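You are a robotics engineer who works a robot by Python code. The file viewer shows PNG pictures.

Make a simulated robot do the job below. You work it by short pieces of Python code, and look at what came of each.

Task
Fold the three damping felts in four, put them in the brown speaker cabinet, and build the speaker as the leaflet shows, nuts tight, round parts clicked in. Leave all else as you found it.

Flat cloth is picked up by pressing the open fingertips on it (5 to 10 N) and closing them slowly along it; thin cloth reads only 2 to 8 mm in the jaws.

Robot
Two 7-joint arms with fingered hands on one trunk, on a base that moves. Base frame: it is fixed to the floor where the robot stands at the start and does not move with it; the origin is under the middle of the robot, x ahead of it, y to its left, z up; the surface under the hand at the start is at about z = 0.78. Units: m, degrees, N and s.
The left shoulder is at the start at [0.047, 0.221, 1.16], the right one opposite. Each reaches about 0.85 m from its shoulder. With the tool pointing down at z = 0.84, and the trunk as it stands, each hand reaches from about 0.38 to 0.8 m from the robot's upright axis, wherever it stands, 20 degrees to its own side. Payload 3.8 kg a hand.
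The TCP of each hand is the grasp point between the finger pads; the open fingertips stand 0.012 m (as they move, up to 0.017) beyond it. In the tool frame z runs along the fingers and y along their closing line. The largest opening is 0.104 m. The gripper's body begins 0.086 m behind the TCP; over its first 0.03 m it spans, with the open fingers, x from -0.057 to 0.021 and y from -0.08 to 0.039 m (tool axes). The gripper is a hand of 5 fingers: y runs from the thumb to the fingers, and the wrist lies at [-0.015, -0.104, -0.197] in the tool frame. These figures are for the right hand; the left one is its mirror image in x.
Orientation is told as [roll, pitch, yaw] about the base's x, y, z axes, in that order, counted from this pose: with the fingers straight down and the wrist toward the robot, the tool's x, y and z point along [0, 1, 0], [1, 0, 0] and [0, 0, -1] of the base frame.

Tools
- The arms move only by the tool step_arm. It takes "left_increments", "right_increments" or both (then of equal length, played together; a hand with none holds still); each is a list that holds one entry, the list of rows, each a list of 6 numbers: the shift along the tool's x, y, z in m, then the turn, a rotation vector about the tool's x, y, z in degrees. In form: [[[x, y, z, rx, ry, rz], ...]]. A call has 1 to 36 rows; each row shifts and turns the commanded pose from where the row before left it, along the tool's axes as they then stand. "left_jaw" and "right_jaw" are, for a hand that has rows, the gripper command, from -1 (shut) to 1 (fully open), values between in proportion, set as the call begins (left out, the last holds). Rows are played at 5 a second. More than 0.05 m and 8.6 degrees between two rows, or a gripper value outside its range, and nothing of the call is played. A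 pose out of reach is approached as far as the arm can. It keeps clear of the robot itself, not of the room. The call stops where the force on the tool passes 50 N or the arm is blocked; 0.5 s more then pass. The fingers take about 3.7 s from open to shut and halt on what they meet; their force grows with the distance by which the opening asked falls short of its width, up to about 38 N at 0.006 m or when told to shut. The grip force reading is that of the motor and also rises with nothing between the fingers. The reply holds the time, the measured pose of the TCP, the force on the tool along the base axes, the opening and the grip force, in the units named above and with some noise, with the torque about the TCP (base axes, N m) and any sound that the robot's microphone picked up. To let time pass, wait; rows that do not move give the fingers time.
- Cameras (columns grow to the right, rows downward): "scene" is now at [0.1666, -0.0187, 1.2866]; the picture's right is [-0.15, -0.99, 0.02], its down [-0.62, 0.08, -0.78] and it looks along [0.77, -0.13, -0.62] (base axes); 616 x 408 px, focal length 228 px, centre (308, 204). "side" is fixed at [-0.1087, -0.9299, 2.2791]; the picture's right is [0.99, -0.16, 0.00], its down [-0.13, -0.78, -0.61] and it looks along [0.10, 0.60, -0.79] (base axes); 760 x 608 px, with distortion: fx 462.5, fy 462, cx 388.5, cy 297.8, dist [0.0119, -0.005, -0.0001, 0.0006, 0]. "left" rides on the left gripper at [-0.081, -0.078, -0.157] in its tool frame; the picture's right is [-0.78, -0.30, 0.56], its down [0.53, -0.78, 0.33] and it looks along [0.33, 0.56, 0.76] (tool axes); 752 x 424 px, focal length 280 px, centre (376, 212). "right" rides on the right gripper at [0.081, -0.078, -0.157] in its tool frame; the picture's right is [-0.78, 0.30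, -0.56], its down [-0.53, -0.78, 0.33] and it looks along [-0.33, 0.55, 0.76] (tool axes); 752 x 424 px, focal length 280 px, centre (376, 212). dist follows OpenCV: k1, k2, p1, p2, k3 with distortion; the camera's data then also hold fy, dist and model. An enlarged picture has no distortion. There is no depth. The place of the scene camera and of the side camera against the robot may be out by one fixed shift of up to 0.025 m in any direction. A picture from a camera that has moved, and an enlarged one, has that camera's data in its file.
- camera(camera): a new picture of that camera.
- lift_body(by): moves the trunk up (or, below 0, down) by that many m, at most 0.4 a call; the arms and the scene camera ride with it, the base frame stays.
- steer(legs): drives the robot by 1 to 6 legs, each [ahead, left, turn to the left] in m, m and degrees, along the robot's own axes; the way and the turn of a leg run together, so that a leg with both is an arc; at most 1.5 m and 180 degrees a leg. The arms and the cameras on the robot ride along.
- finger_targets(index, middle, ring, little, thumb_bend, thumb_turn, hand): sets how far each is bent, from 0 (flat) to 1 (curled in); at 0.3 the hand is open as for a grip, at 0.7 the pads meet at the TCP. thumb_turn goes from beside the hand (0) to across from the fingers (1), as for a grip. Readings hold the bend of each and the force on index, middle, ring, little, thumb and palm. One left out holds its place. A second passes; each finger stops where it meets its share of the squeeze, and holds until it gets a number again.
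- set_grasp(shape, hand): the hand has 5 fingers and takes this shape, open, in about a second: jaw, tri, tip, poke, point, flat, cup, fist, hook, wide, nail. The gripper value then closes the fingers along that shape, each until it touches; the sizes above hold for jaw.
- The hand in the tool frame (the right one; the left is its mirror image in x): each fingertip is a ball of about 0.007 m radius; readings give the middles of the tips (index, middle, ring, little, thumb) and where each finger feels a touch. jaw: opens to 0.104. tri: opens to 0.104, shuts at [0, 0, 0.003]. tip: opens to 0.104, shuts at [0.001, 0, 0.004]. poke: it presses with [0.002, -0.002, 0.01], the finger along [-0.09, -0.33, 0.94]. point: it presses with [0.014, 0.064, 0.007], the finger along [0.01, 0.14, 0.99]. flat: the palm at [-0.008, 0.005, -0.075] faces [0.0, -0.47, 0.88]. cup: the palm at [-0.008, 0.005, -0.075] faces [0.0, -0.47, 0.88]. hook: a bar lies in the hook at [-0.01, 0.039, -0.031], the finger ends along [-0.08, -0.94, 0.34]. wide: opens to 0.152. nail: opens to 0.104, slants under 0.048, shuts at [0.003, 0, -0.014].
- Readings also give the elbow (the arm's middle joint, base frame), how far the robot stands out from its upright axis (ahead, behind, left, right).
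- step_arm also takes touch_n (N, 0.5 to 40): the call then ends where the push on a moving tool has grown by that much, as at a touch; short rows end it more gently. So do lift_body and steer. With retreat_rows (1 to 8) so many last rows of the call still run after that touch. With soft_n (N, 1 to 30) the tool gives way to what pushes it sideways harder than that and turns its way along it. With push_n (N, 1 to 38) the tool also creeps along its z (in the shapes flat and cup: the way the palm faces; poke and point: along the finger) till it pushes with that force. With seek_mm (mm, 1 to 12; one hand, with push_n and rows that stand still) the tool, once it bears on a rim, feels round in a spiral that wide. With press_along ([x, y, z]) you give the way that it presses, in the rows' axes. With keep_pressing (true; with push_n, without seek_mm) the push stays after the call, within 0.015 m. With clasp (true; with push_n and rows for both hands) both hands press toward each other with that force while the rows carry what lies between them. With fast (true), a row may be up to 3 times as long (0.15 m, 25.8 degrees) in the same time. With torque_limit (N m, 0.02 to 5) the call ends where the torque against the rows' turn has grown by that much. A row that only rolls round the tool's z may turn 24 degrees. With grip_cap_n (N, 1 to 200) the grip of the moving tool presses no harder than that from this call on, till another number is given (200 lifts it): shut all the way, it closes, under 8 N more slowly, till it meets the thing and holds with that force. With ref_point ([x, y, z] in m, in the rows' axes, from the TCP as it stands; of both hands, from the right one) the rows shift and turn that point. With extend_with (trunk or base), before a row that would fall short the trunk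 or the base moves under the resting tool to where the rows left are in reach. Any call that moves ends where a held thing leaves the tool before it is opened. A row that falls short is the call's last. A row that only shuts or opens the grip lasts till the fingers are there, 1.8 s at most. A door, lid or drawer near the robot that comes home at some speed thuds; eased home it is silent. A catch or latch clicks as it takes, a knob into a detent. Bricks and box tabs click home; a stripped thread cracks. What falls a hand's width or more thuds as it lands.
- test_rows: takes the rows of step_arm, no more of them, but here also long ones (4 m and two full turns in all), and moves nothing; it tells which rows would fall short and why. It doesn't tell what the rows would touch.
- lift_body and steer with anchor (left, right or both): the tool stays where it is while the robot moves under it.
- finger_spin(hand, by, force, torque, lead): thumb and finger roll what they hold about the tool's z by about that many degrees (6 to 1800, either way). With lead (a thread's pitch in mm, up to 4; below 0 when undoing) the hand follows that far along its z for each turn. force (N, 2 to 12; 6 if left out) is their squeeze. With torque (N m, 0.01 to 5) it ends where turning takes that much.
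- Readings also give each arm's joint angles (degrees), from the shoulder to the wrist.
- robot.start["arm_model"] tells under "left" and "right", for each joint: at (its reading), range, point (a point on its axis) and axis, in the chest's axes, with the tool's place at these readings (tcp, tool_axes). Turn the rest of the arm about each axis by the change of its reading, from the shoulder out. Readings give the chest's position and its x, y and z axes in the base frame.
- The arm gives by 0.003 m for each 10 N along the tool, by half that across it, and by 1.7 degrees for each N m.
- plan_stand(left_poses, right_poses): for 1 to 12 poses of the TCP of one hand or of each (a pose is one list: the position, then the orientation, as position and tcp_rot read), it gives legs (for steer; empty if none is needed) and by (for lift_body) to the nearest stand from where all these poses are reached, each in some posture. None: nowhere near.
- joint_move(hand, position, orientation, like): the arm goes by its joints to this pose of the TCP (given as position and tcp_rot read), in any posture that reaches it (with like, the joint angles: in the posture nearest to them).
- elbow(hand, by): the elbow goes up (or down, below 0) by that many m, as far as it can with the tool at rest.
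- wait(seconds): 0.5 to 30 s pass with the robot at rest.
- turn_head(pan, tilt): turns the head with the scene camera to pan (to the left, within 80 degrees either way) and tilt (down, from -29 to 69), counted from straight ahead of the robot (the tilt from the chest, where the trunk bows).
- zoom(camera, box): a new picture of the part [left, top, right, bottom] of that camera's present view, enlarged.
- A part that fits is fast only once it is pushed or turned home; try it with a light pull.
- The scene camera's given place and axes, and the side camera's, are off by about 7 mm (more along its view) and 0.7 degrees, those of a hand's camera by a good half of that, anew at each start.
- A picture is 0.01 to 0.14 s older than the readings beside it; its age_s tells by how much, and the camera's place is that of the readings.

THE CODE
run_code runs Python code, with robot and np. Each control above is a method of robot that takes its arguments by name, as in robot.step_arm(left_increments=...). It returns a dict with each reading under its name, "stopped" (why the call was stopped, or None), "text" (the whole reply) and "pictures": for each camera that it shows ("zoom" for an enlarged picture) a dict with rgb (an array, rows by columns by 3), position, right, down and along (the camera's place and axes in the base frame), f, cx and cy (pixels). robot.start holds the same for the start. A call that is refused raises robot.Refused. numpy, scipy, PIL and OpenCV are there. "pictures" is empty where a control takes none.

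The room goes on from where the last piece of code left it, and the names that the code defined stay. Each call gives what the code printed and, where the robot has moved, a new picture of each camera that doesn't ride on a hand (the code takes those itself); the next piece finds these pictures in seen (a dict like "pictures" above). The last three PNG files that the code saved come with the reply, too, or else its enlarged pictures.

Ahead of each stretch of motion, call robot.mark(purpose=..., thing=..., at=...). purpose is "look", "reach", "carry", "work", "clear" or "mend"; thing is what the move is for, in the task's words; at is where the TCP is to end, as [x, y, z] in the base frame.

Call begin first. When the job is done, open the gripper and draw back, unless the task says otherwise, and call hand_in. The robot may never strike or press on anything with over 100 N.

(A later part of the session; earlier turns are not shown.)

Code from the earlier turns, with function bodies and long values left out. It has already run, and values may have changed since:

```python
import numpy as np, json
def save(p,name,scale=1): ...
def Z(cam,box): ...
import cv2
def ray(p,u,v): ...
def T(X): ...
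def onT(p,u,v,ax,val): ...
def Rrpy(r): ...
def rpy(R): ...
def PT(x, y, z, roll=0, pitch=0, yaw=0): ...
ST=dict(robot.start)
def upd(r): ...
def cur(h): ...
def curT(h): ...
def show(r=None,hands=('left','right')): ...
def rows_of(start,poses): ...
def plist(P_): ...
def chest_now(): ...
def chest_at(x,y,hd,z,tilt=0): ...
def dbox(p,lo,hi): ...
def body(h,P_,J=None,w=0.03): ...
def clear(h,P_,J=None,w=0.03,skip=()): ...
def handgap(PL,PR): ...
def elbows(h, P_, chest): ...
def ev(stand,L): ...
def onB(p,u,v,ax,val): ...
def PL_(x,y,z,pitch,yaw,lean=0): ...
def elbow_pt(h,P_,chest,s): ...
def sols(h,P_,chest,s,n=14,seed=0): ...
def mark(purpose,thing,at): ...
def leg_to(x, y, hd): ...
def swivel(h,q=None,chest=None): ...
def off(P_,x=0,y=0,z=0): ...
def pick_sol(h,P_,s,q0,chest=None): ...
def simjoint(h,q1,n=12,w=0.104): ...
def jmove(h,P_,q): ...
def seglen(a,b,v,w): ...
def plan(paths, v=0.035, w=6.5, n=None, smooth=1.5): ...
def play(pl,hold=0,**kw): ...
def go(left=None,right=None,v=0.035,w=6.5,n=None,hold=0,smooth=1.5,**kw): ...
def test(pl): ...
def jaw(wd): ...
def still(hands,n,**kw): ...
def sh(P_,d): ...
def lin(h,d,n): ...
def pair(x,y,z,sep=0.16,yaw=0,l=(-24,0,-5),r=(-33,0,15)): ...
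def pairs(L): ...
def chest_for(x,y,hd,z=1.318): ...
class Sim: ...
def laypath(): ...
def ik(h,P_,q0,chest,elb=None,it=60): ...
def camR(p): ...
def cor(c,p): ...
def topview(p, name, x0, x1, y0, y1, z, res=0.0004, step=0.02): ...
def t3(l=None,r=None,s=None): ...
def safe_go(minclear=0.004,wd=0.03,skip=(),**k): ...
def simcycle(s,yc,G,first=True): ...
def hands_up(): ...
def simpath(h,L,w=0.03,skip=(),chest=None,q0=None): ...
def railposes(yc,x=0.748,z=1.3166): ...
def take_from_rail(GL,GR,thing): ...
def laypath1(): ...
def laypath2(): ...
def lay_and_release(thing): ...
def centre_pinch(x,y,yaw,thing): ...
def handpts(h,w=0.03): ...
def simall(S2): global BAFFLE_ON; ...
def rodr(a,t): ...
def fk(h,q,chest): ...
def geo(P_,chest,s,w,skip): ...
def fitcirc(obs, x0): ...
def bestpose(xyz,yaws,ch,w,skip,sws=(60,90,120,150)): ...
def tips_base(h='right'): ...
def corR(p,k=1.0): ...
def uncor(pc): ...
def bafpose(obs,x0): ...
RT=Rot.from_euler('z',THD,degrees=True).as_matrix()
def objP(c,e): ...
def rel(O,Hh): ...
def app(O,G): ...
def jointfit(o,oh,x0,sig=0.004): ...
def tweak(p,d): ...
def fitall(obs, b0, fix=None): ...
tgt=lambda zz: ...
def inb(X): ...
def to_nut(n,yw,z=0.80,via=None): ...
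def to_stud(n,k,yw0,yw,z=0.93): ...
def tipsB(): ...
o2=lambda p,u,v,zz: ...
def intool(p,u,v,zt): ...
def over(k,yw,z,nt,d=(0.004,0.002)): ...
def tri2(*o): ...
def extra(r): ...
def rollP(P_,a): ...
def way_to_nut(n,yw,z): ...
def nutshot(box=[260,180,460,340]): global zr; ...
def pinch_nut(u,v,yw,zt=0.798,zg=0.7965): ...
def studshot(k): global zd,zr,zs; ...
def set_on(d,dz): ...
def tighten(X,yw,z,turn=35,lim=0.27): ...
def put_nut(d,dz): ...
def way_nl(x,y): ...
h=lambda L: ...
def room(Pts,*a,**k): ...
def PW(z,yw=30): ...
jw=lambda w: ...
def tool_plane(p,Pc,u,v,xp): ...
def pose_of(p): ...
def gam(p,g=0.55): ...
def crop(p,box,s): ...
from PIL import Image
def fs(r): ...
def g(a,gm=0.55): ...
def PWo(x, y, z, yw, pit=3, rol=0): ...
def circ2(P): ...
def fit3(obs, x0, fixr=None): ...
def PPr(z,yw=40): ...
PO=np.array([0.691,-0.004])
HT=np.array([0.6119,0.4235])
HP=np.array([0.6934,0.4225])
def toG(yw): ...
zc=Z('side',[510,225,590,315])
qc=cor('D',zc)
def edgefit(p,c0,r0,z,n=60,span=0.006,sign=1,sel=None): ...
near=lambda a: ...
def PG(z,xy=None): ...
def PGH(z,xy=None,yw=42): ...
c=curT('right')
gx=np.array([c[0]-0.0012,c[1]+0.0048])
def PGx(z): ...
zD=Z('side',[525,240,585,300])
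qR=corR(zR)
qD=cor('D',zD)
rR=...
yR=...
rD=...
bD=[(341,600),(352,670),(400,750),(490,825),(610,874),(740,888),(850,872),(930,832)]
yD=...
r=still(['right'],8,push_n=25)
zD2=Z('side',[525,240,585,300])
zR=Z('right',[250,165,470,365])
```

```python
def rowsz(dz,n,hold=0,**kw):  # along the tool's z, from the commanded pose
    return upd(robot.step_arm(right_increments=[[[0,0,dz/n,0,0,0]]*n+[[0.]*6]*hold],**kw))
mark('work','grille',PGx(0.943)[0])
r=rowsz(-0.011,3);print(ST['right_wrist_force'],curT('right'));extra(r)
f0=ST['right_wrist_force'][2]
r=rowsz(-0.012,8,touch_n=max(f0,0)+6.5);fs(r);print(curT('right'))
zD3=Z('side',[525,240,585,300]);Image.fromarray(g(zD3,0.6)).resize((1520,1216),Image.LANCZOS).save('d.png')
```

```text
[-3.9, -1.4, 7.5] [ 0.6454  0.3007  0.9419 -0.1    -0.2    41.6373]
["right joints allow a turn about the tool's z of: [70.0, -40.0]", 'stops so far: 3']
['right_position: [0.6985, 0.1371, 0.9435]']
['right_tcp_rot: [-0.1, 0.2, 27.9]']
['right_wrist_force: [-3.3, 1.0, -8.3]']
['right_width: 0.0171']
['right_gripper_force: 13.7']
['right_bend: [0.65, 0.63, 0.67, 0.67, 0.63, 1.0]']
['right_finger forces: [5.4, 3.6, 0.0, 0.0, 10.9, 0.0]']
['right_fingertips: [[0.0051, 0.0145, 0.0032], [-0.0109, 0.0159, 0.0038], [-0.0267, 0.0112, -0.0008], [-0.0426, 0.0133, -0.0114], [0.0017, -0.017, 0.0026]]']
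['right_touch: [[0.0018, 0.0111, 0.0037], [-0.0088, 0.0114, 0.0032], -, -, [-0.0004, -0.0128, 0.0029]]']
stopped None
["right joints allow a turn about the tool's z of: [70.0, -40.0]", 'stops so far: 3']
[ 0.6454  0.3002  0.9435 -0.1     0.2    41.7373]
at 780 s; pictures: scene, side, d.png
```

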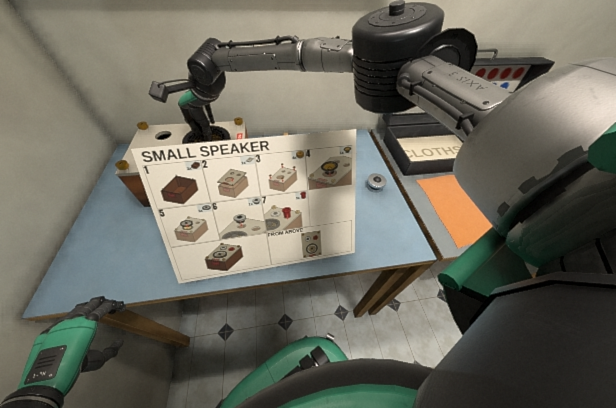

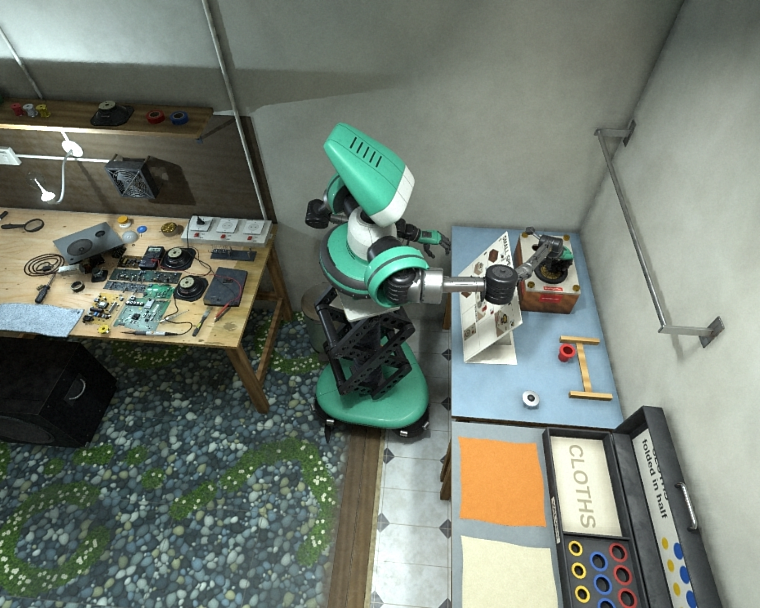

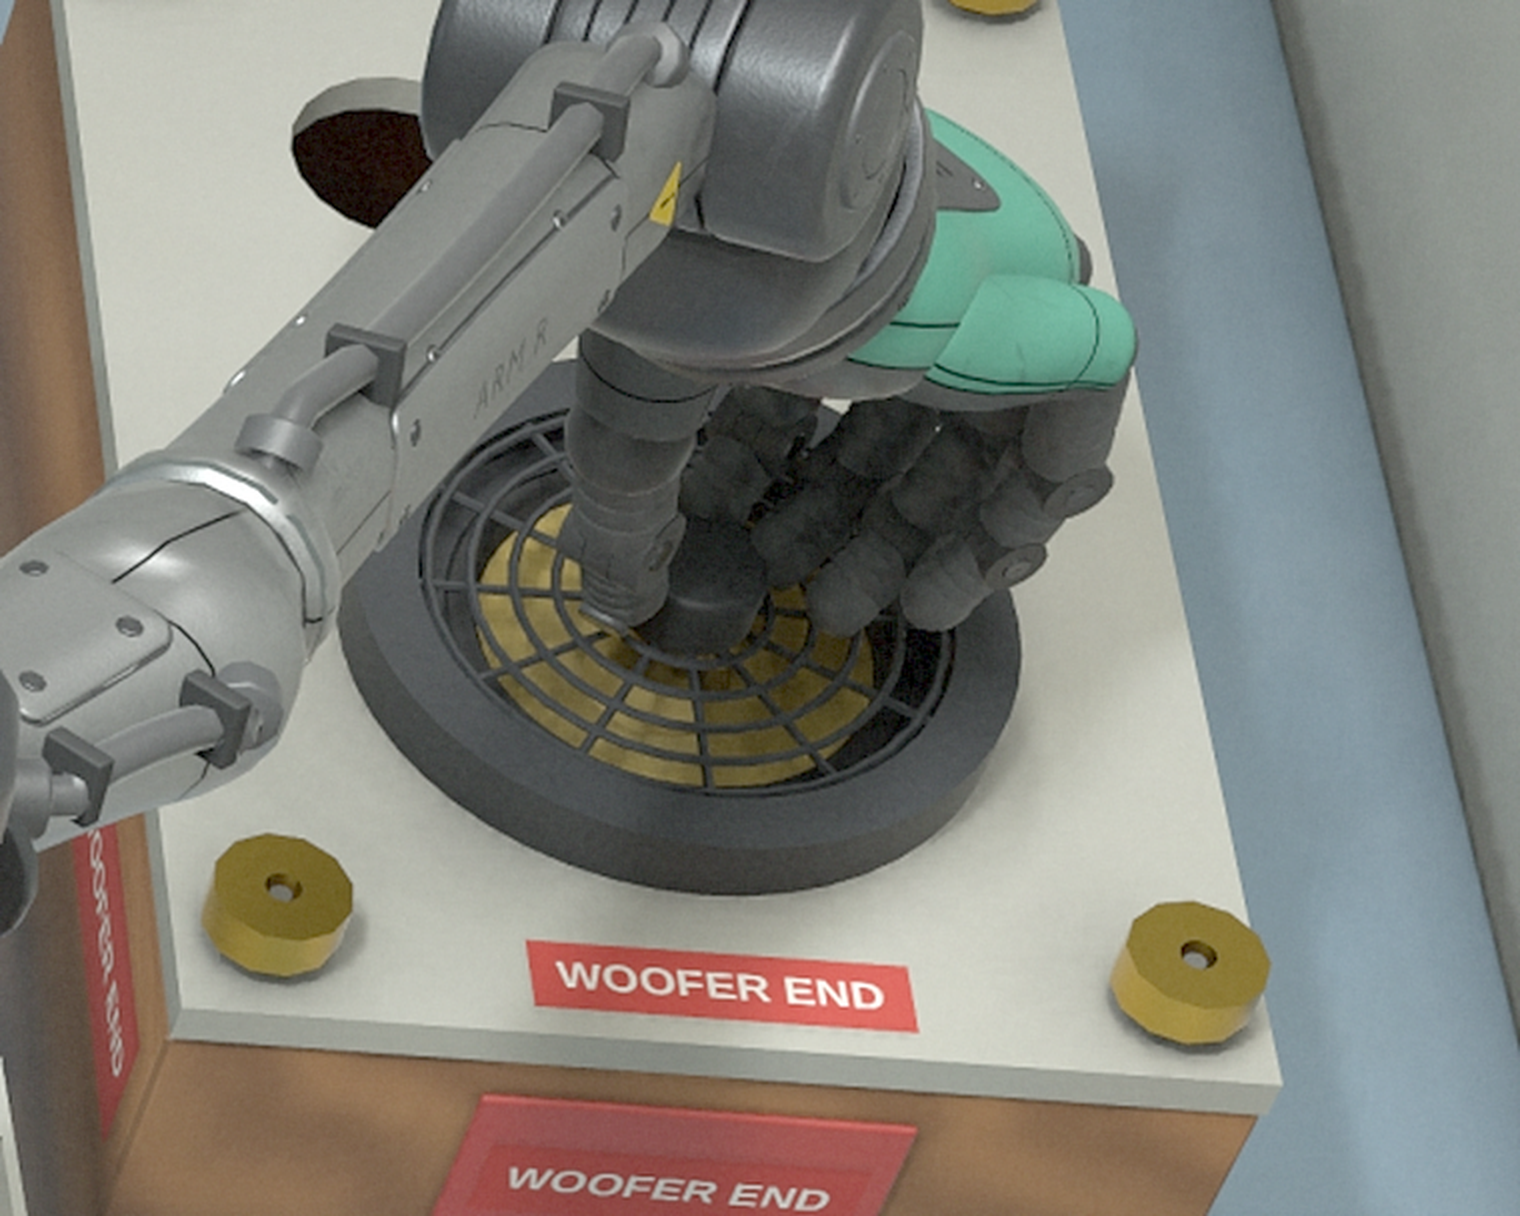

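```python
def ymask(p):
    a=np.asarray(p['rgb']).astype(float);return ((a[...,0]-a[...,2])>18)&((a[...,1]-a[...,2])>12)
def hullfit(p,z,box,rr=0.0366):
    m=ymask(p);x0,y0,x1,y1=box;ys,xs=np.nonzero(m[y0:y1,x0:x1]);P=np.c_[xs+x0,ys+y0].astype(np.float32)
    H=cv2.convexHull(P)[:,0]+0.5;q_=cor('D',p);X=np.array([onT(q_,u,v,2,z) for u,v in H])
    f=circ2(X)
    for _ in range(4):
        e=np.hypot(*(X[:,:2]-f[:2]).T)-f[2];X=X[e>-max(0.0004,e.std())];f=circ2(X)
    return f,len(X)
for nm,p in(('before',zD),('pressed',zD2),('pulled',zD3)): print(nm,hullfit(p,0.9245,(225,240,445,400)))
print('no grille',hullfit(zc,0.9245,(310,260,460,370)))
q3=cor('D',zD3)
print('grille bottom edge',edgefit(q3,(0.642,0.289),0.0615,0.9225,sel=lambda a:175<a<330,span=0.004))
print('grille top edge far side',edgefit(q3,(0.642,0.289),0.0615,0.936,sel=lambda a:a>335 or a<12,span=0.004,n=200))
tp=[(352,570),(358,620),(405,700),(495,775),(615,830),(755,848),(875,828),(963,775),(1015,703),(1019,640),(1006,595),(540,365)]
for z in (0.934,0.936,0.938): print(z,circ2([o2(q3,u,v,z) for u,v in tp]))
```

```text
before (array([0.643 , 0.2892, 0.0367, 0.0001]), 24)
pressed (array([0.6434, 0.2896, 0.0367, 0.0002]), 35)
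pulled (array([0.6434, 0.2896, 0.0367, 0.0002]), 34)
no grille (array([0.6431, 0.2892, 0.0373, 0.0002]), 55)
grille bottom edge [0.6424 0.2891 0.0613 0.0001]
grille top edge far side [0.6409 0.2894 0.0627 0.0001]
0.934 [0.6421 0.2908 0.0616 0.0004]
0.936 [0.6413 0.2889 0.0615 0.0004]
0.938 [0.6405 0.2871 0.0614 0.0004]
at 780 s; pictures: none, as the robot has not moved
```

```python
c=curT('right');P=PT(c[0]+0.004,c[1]-0.02,0.985,0,0,42)
mark('clear','grille',P[0])
r=rowsz(0.004,2,right_jaw=jw(0.045));extra(r)
r=go(right=[sh(cur('right'),[0,0,0.015]),P],v=0.02,right_jaw=jw(0.06));extra(r);print(r['stopped'],curT('right'))
zR=Z('right',[245,175,425,345]);Image.fromarray(g(zR,0.5)).resize((1504,848),Image.LANCZOS).save('a.png')
zD4=Z('side',[528,248,574,294]);Image.fromarray(g(zD4,0.5)).resize((1520,1216),Image.LANCZOS).save('d.png')
zl=Z('scene',[300,135,360,195]);save(zl,'b.png',2)
```

```text
["right joints allow a turn about the tool's z of: [70.0, -40.0]", 'stops so far: 3']
["right joints allow a turn about the tool's z of: [80.0, -40.0]", 'stops so far: 3']
None [ 0.6492  0.2809  0.985  -0.1    -0.2    41.7373]
at 782 s; pictures: scene, side, a.png, d.png, b.png
```

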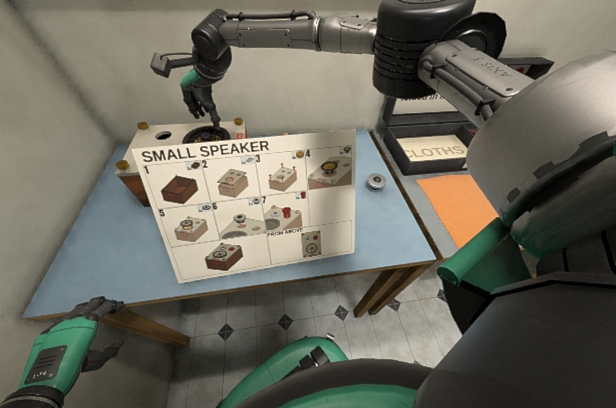

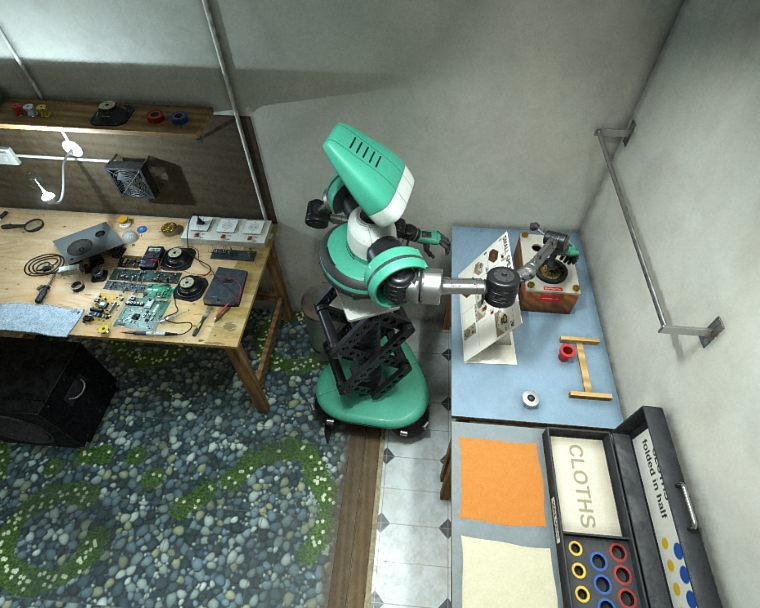

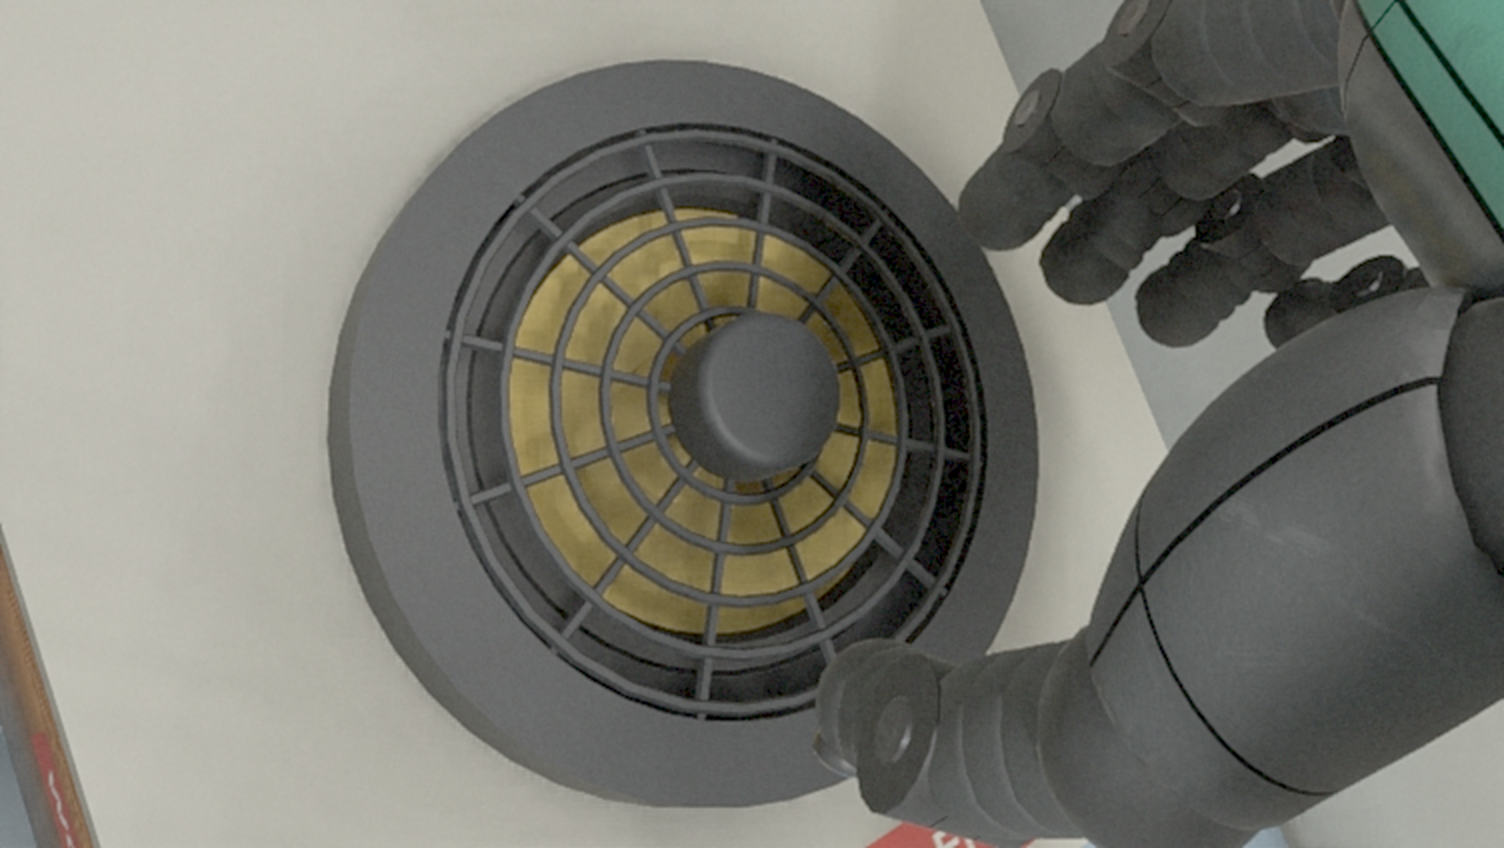

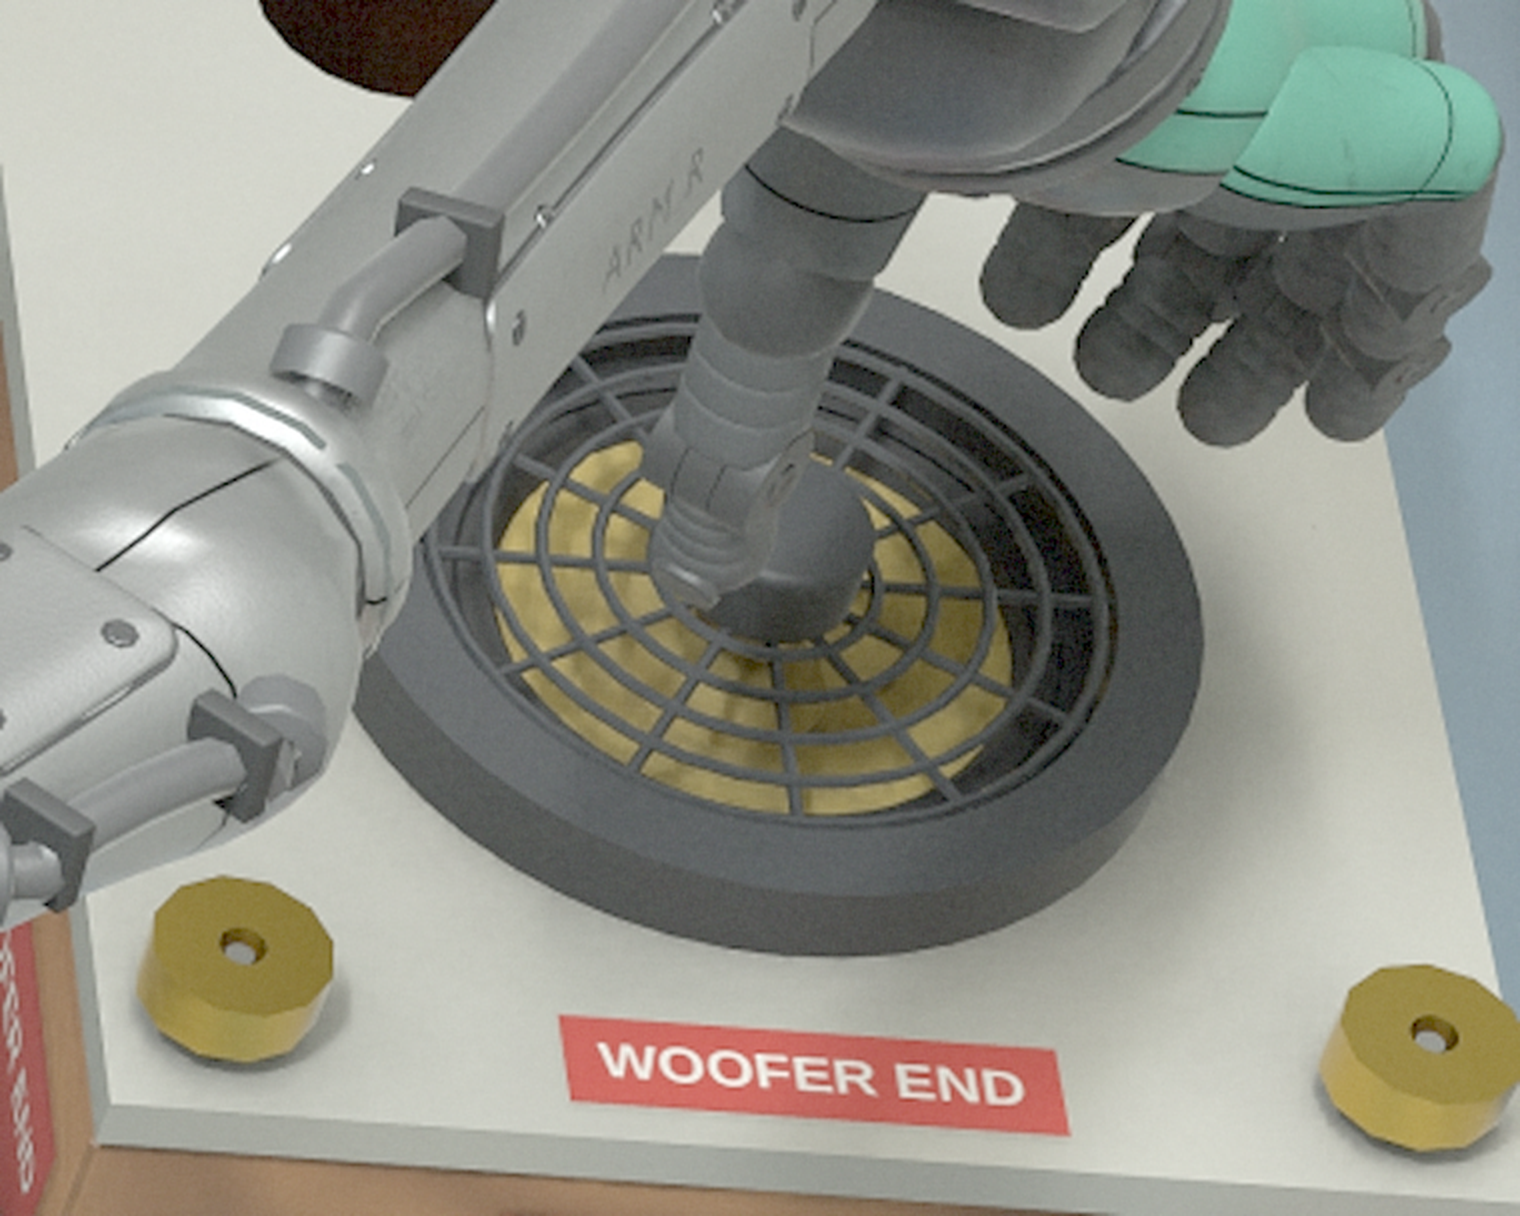

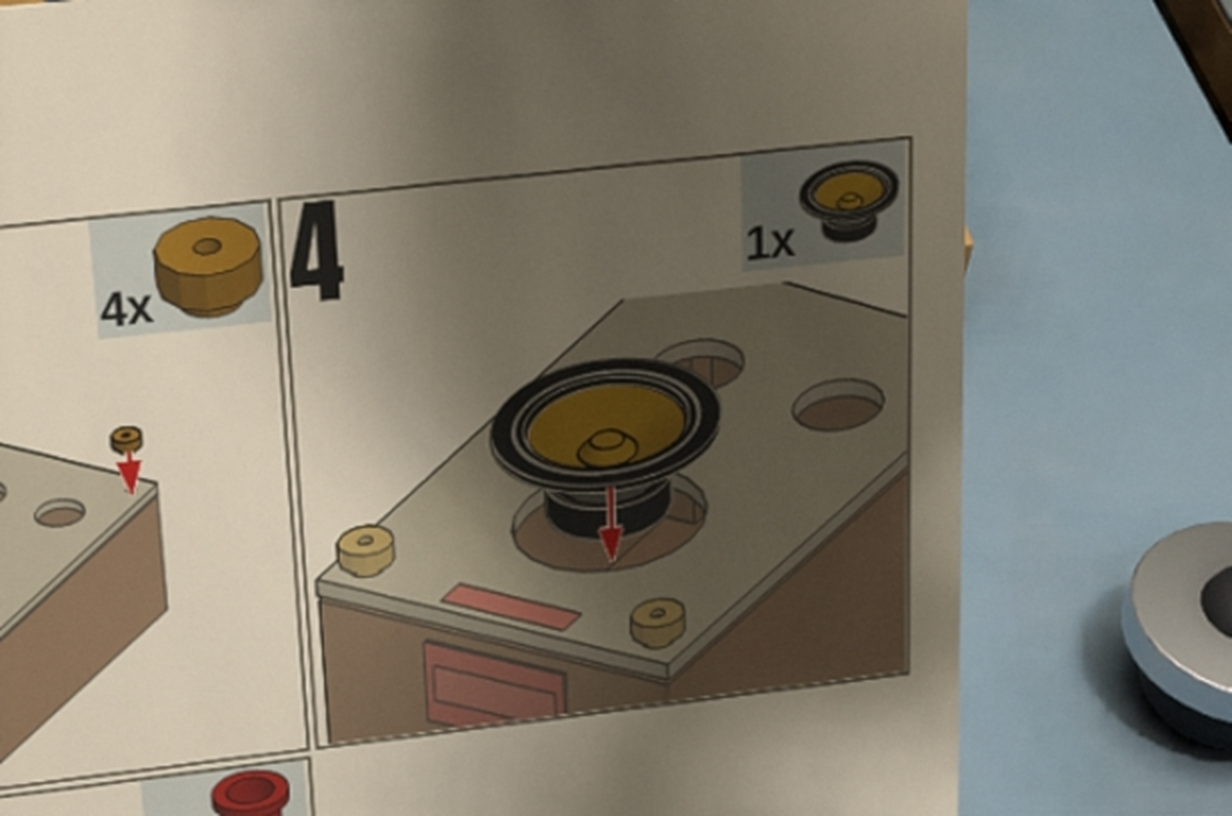

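```python
q4=cor('D',zD4)
print('grille bottom edge',edgefit(q4,(0.642,0.289),0.0615,0.9225,sel=lambda a:195<a<330,span=0.004,n=120))
print('woofer yellow',hullfit(zD4,0.9245,(235,205,520,420)))
for z in (0.933,0.9345,0.936): print('top',z,circ2([o2(q4,u,v,z) for u,v in [(372,660),(430,735),(530,810),(660,868),(820,897),(980,878),(1100,825),(1175,745),(1203,640),(1185,545),(1130,450),(1050,375),(960,320),(885,290),(690,255)]]))
qR=corR(zR)
top=[(680,60),(580,72),(480,122),(400,210),(358,320),(349,420),(368,530),(420,640),(500,732),(600,790),(710,806),(800,795),(990,650),(1028,560),(1038,450),(1025,350),(990,265),(920,165),(850,110),(770,73)]
gf,e=fit3([(qR,top,0)],[0.646,0.296,0.93,0,0,0.0615],{0:0.0615});print('hand: grille top',gf,e)
m=ymask(zR);ys,xs=np.nonzero(m[90:330,240:460]);H=cv2.convexHull(np.c_[xs+240,ys+90].astype(np.float32))[:,0]+0.5
for dz in (0.008,0.010,0.012):
    X=np.array([onT(qR,u,v,2,gf[2]-dz) for u,v in H]);f=circ2(X)
    for _ in range(4):
        e=np.hypot(*(X[:,:2]-f[:2]).T)-f[2];X=X[e>-max(0.0003,e.std())];f=circ2(X)
    print(' yellow',dz,f,len(X))
ln=[(660,172),(600,188),(560,208),(497,290),(468,400),(474,460),(520,570),(600,645),(660,667),(740,671),(800,657)]
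for dz in (0.006,0.008,0.010): print(' line',dz,circ2([o2(qR,u,v,gf[2]-dz) for u,v in ln]))
print('cam',T(qR['position']))
```

```text
grille bottom edge [0.6422 0.2886 0.061  0.0001]
woofer yellow (array([0.6429, 0.289 , 0.0367, 0.0002]), 39)
top 0.933 [0.6423 0.2922 0.0623 0.0004]
top 0.9345 [0.6417 0.2908 0.0622 0.0004]
top 0.936 [0.6412 0.2894 0.0621 0.0004]
hand: grille top [ 0.6458  0.2979  0.933   0.0083 -0.0068  0.0615] 0.00025
 yellow 0.008 [0.6444 0.2985 0.0359 0.0001] 42
 yellow 0.01 [0.6454 0.2986 0.0363 0.0001] 42
 yellow 0.012 [0.6464 0.2987 0.0366 0.0001] 42
 line 0.006 [0.6452 0.2984 0.0425 0.0003]
 line 0.008 [0.6462 0.2985 0.0429 0.0003]
 line 0.01 [0.6473 0.2986 0.0433 0.0003]
cam [0.5319 0.2889 1.14  ]
at 782 s; pictures: none, as the robot has not moved
```

```python
TW=np.array([0.548,-0.190]);YT=35
def PTW(z,xy=None,yw=None): return off(PT(*(TW if xy is None else xy),z,0,0,YT if yw is None else yw),0.0025,0,0)
WT=[PT(0.645,0.12,0.99,0,0,40),PT(0.61,-0.08,0.95,0,0,37),PTW(0.87),PTW(0.845)]
WT2=[PTW(0.87),PT(0.60,-0.08,0.96,0,0,32),PT(0.597,0.145,0.985,0,0,30)]
for yh in (50,):
  with Sim() as s:
    s.go('toT',{'right':WT},w=0.075,v=0.035)
    s.go('down',{'right':[PTW(0.813)]},w=0.075,skip=('table',))
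    s.go('back',{'right':WT2},w=0.06,skip=('table',))
    for t in (0.25,0.5,0.75,1): s.stand(*(np.array([-0.033,0.138,25.1])*(1-t)+t*np.array([0.02,0.2,44.6])),1.227)
    s.go('HT',{'right':[PTW(0.955,HT,yh),PTW(0.925,HT,yh)]},w=0.06,skip=('cab',))
    s.go('toP',{'right':[PTW(0.985,HT,yh),PT(0.66,0.2,0.99,0,0,40),PTW(0.93,PO+[0,0.02],30),PTW(0.84,PO,30)]},w=0.075,skip=('cab',))
    s.go('toHP',{'right':[PTW(0.93,PO,30),PT(0.69,0.12,1.01,0,0,35),PT(0.69,0.3,1.01,0,0,45),PTW(1.0,HP,yh),PTW(0.925,HP,yh)]},w=0.06,skip=('cab',))
```

```text
toT r (0.031, 'leaf', 19) row 11 / 17 err 0.0001 [  90   99 -116   94  108  -25  -30] (110.5, 0.467, -0.071)
   down r (0.077, 'case', 15) row 2 / 3 err 0.0001 [  89   95 -122   90  116  -20  -37] (116.0, 0.48, -0.325)
   back r (0.031, 'leaf', 19) row 4 / 14 err 0.0002 [ 95  60 -98  99  65 -54  44] (94.4, 0.45, -0.201)
stand -0.01975 0.15350000000000003 29.975 [([0.22, 0.49, 0.81, -0.78, -23.28, 8.44], (0.064, 'table', 0)), ([0.6, 0.22, 0.98, 0.32, 1.22, 34.44], (0.069, 'cab', 12))]
stand -0.006500000000000001 0.169 34.85 [([0.2, 0.52, 0.81, -0.78, -23.28, 13.32], (0.075, 'table', 0)), ([0.61, 0.29, 0.98, 0.32, 1.22, 39.32], (0.069, 'cab', 12))]
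stand 0.006749999999999999 0.18450000000000003 39.725 [([0.18, 0.55, 0.81, -0.78, -23.28, 18.19], (0.051, 'wallL', 9)), ([0.61, 0.36, 0.98, 0.32, 1.22, 44.19], (0.069, 'cab', 12))]
stand 0.02 0.2 44.6 [([0.16, 0.58, 0.81, -0.78, -23.28, 23.07], (0.022, 'wallL', 9)), ([0.61, 0.42, 0.98, 0.32, 1.22, 49.07], (0.069, 'cab', 12))]
   HT r (0.048, 'leaf', 19) row 2 / 3 err 0.0 [ 87  59 -97  97  58 -48  46] (95.2, 0.458, 0.022)
   toP r (0.047, 'leaf', 26) row 17 / 18 err 0.0 [  98  109 -124   94   85  -23    2] (109.4, 0.468, 0.02)
   toHP r (0.05, 'leaf', 26) row 0 / 20 err 0.0002 [  90   53 -100   77   74  -41   28] (98.9, 0.523, 0.05)
at 782 s; pictures: none, as the robot has not moved
```

```python
mark('reach','tweeter',PTW(0.813)[0])
r=upd(robot.set_grasp(shape='tri',hand='right'))
r=safe_go(right=WT,wd=0.09,v=[0.035,0.035,0.03,0.015],minclear=0.012,right_jaw=jaw(0.074));fs(r)
print(curT('right'),ST['right_joint angles'])
zR=Z('right',[280,190,460,340]);Image.fromarray(g(zR,0.6)).resize((1504,848),Image.LANCZOS).save('a.png')
zS=Z('scene',[350,155,410,200]);Image.fromarray(g(zS,0.6)).resize((1232,816),Image.LANCZOS).save('b.png')
```

```text
['right_position: [0.4874, -0.3141, 0.8463]']
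['right_tcp_rot: [-0.2, 0.1, 21.7]']
['right_wrist_force: [0.3, 0.4, 0.3]']
['right_width: 0.073']
['right_gripper_force: 0.0']
['right_bend: [0.41, 0.42, 0.95, 0.96, 0.43, 0.99]']
['right_finger forces: [0.0, 0.0, 0.1, 0.0, 0.1, 0.0]']
['right_fingertips: [[0.0081, 0.0441, 0.0036], [-0.0093, 0.0436, 0.0035], [-0.0254, -0.0065, -0.0549], [-0.0374, -0.0079, -0.0625], [-0.0006, -0.0445, 0.0026]]']
[]
stopped None
["right joints allow a turn about the tool's z of: [0.0, -140.0]", 'stops so far: 3']
[ 0.5484 -0.1884  0.8463 -0.2     0.1    35.5373] [86.5, 97.8, -113.2, 92.9, 109.8, -25.3, -31.1]
at 788 s; pictures: scene, side, a.png, b.png
```

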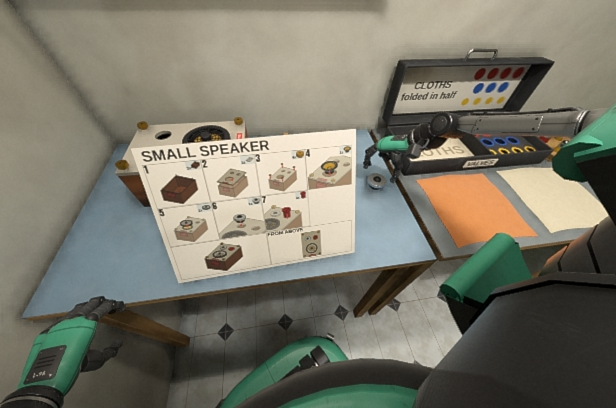

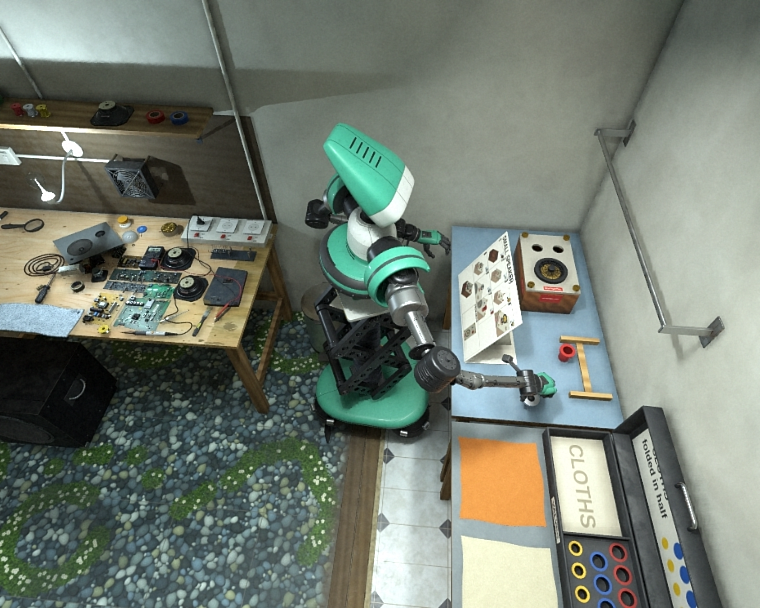

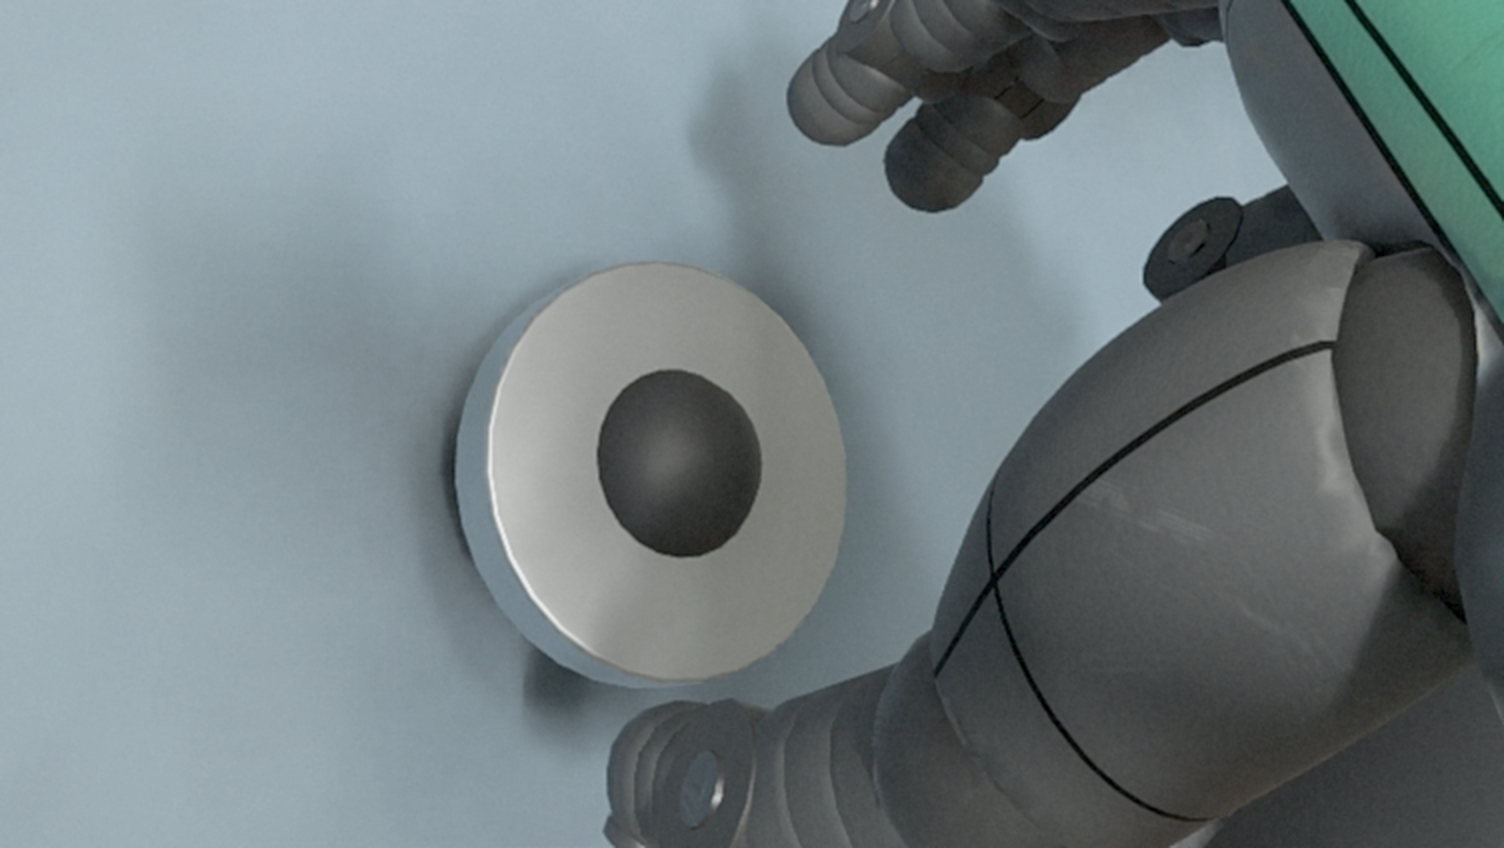

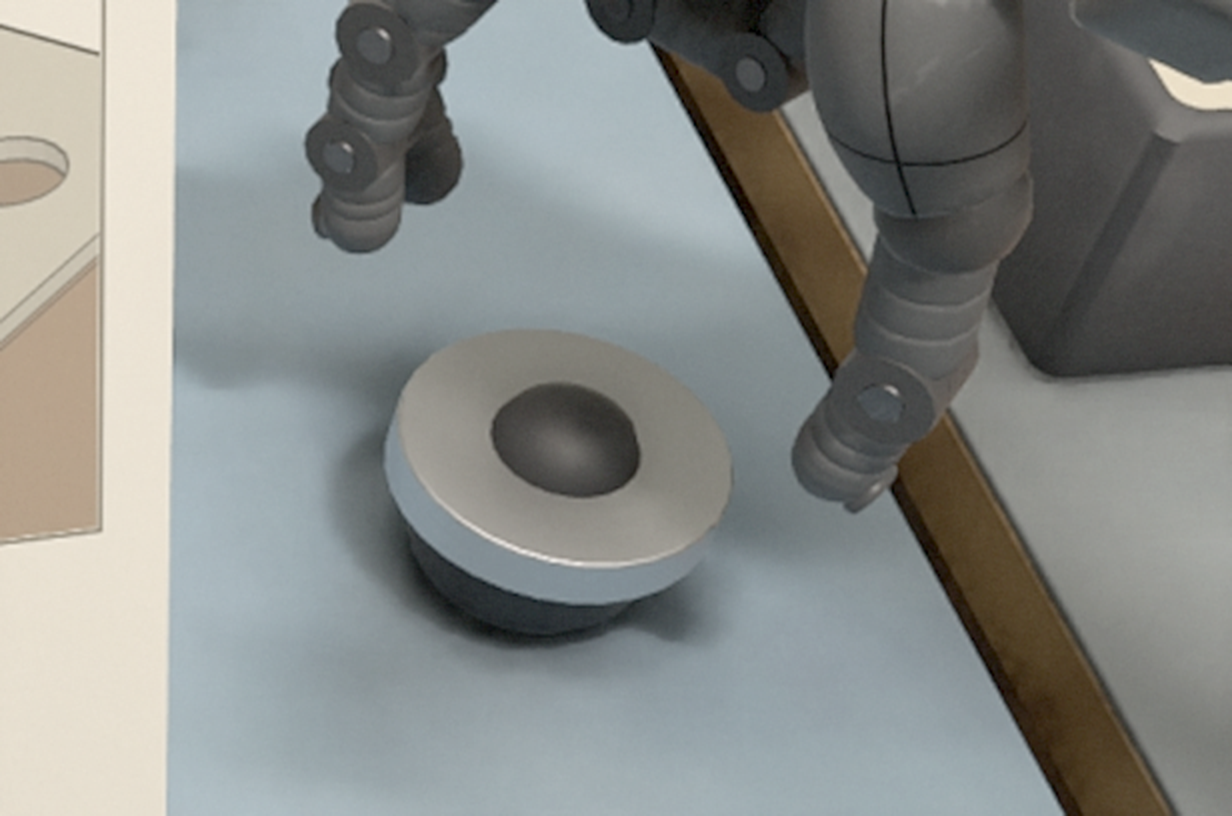

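```python
def tipcal(p,obs):
    # shift the camera so that the given fingertips (index: 2x pixel) fall on their readings
    Pc=cur('right');d=[]
    for i,(u,v) in obs.items():
        X=Pc[0]+Pc[1]@np.array(ST['right_fingertips'][i]);o_,d_=ray(p,u/2,v/2);o_=np.array(o_);d_=np.array(d_)/np.linalg.norm(d_)
        d.append((X-o_)-((X-o_)@d_)*d_)
    q=dict(p);q['position']=np.array(p['position'])+np.mean(d,0);print('  shift',np.round(np.array(d)@RT,4).tolist());return q
qR=tipcal(corR(zR),{0:(835,100),1:(932,165)})
qS=tipcal(cor('S',zS),{0:(361,212),1:(426,168),4:(833,459)})
tR=[(650,262),(590,276),(535,318),(500,385),(487,460),(497,535),(530,605),(585,657),(640,679),(700,680),(760,657),(815,600),(844,530),(845,460),(820,390),(770,312),(710,272)]
tS=[(535,329),(470,338),(420,366),(397,415),(410,470),(460,522),(530,556),(600,567),(665,555),(715,522),(733,475),(715,420),(670,372),(605,340)]
print('both',fit3([(qR,tR,0),(qS,tS,0)],[0.548,-0.19,0.812,0,0,0.0285]))
for z in (0.809,0.812,0.815): print(z,circ2([o2(qR,u,v,z) for u,v in tR]),circ2([o2(qS,u,v,z) for u,v in tS]))
bS=[(385,460),(400,510),(445,558),(510,592),(580,605),(650,594),(700,562)]
for z in (0.802,0.804,0.806): print('flange bottom',z,circ2([o2(qS,u,v,z) for u,v in bS]))
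mS=[(411,545),(430,583),(475,617),(540,634),(600,623),(628,606)]
for z in (0.785,): print('body bottom',z,circ2([o2(qS,u,v,z) for u,v in mS]))
```

```text
shift [[0.001, 0.0005, 0.0009], [0.0006, 0.0001, 0.0006]]
  shift [[0.0035, 0.0035, 0.0016], [0.0039, 0.0039, 0.0017], [0.0038, 0.0028, 0.0013]]
both (array([ 0.5497, -0.1908,  0.8122,  0.004 ,  0.0069,  0.0286]), 0.00029)
0.809 [ 0.5517 -0.1912  0.0289  0.0003] [ 0.5526 -0.1929  0.0289  0.0002]
0.812 [ 0.5498 -0.1909  0.0285  0.0003] [ 0.5499 -0.191   0.0287  0.0002]
0.815 [ 0.548  -0.1905  0.028   0.0003] [ 0.5472 -0.1892  0.0285  0.0002]
flange bottom 0.802 [ 0.5505 -0.1917  0.029   0.0001]
flange bottom 0.804 [ 0.5488 -0.1905  0.0289  0.0001]
flange bottom 0.806 [ 0.547  -0.1893  0.0287  0.0001]
body bottom 0.785 [ 0.5505 -0.1917  0.0206  0.0002]
at 788 s; pictures: none, as the robot has not moved
```

```python
TW=np.array([0.5498,-0.191])
def PTW(z,xy=None,yw=None,pit=0): return off(PT(*(TW if xy is None else xy),z,0,pit,YT if yw is None else yw),0.0006,0.0,0)
mark('reach','tweeter',PTW(0.8128)[0])
r=go(right=[PTW(0.825),PTW(0.8128)],v=[0.012,0.006],right_jaw=jaw(0.068));assert not r['stopped'];print(curT('right'))
r=still(['right'],1,right_jaw=jaw(0.035),grip_cap_n=22);fs(r);print(curT('right'))
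zR=Z('right',[310,190,490,340]);Image.fromarray(g(zR,0.6)).resize((1504,848),Image.LANCZOS).save('a.png')
zS=Z('scene',[350,158,410,203]);Image.fromarray(g(zS,0.6)).resize((1232,816),Image.LANCZOS).save('b.png')
```

```text
[ 0.549  -0.1905  0.8126  0.4     0.2    34.9373]
['right_position: [0.4874, -0.3163, 0.8126]']
['right_tcp_rot: [0.4, 0.2, 21.1]']
['right_wrist_force: [0.3, 0.2, 0.3]']
['right_width: 0.0456']
['right_gripper_force: 21.9']
['right_bend: [0.52, 0.52, 0.98, 1.0, 0.53, 1.0]']
['right_finger forces: [10.7, 10.7, 0.0, 0.0, 22.0, 0.1]']
['right_fingertips: [[0.0088, 0.0307, 0.0037], [-0.0103, 0.0307, 0.0043], [-0.0245, -0.0066, -0.0601], [-0.0353, -0.0075, -0.067], [-0.0001, -0.0334, 0.0029]]']
['right_touch: [[0.0076, 0.0262, 0.0051], [-0.0079, 0.0256, 0.0039], -, -, [0.0003, -0.029, 0.0031]]']
stopped None
["right joints allow a turn about the tool's z of: [0.0, -110.0]", 'stops so far: 3']
[ 0.5489 -0.1906  0.8126  0.4     0.2    34.9373]
at 791 s; pictures: scene, side, a.png, b.png
```

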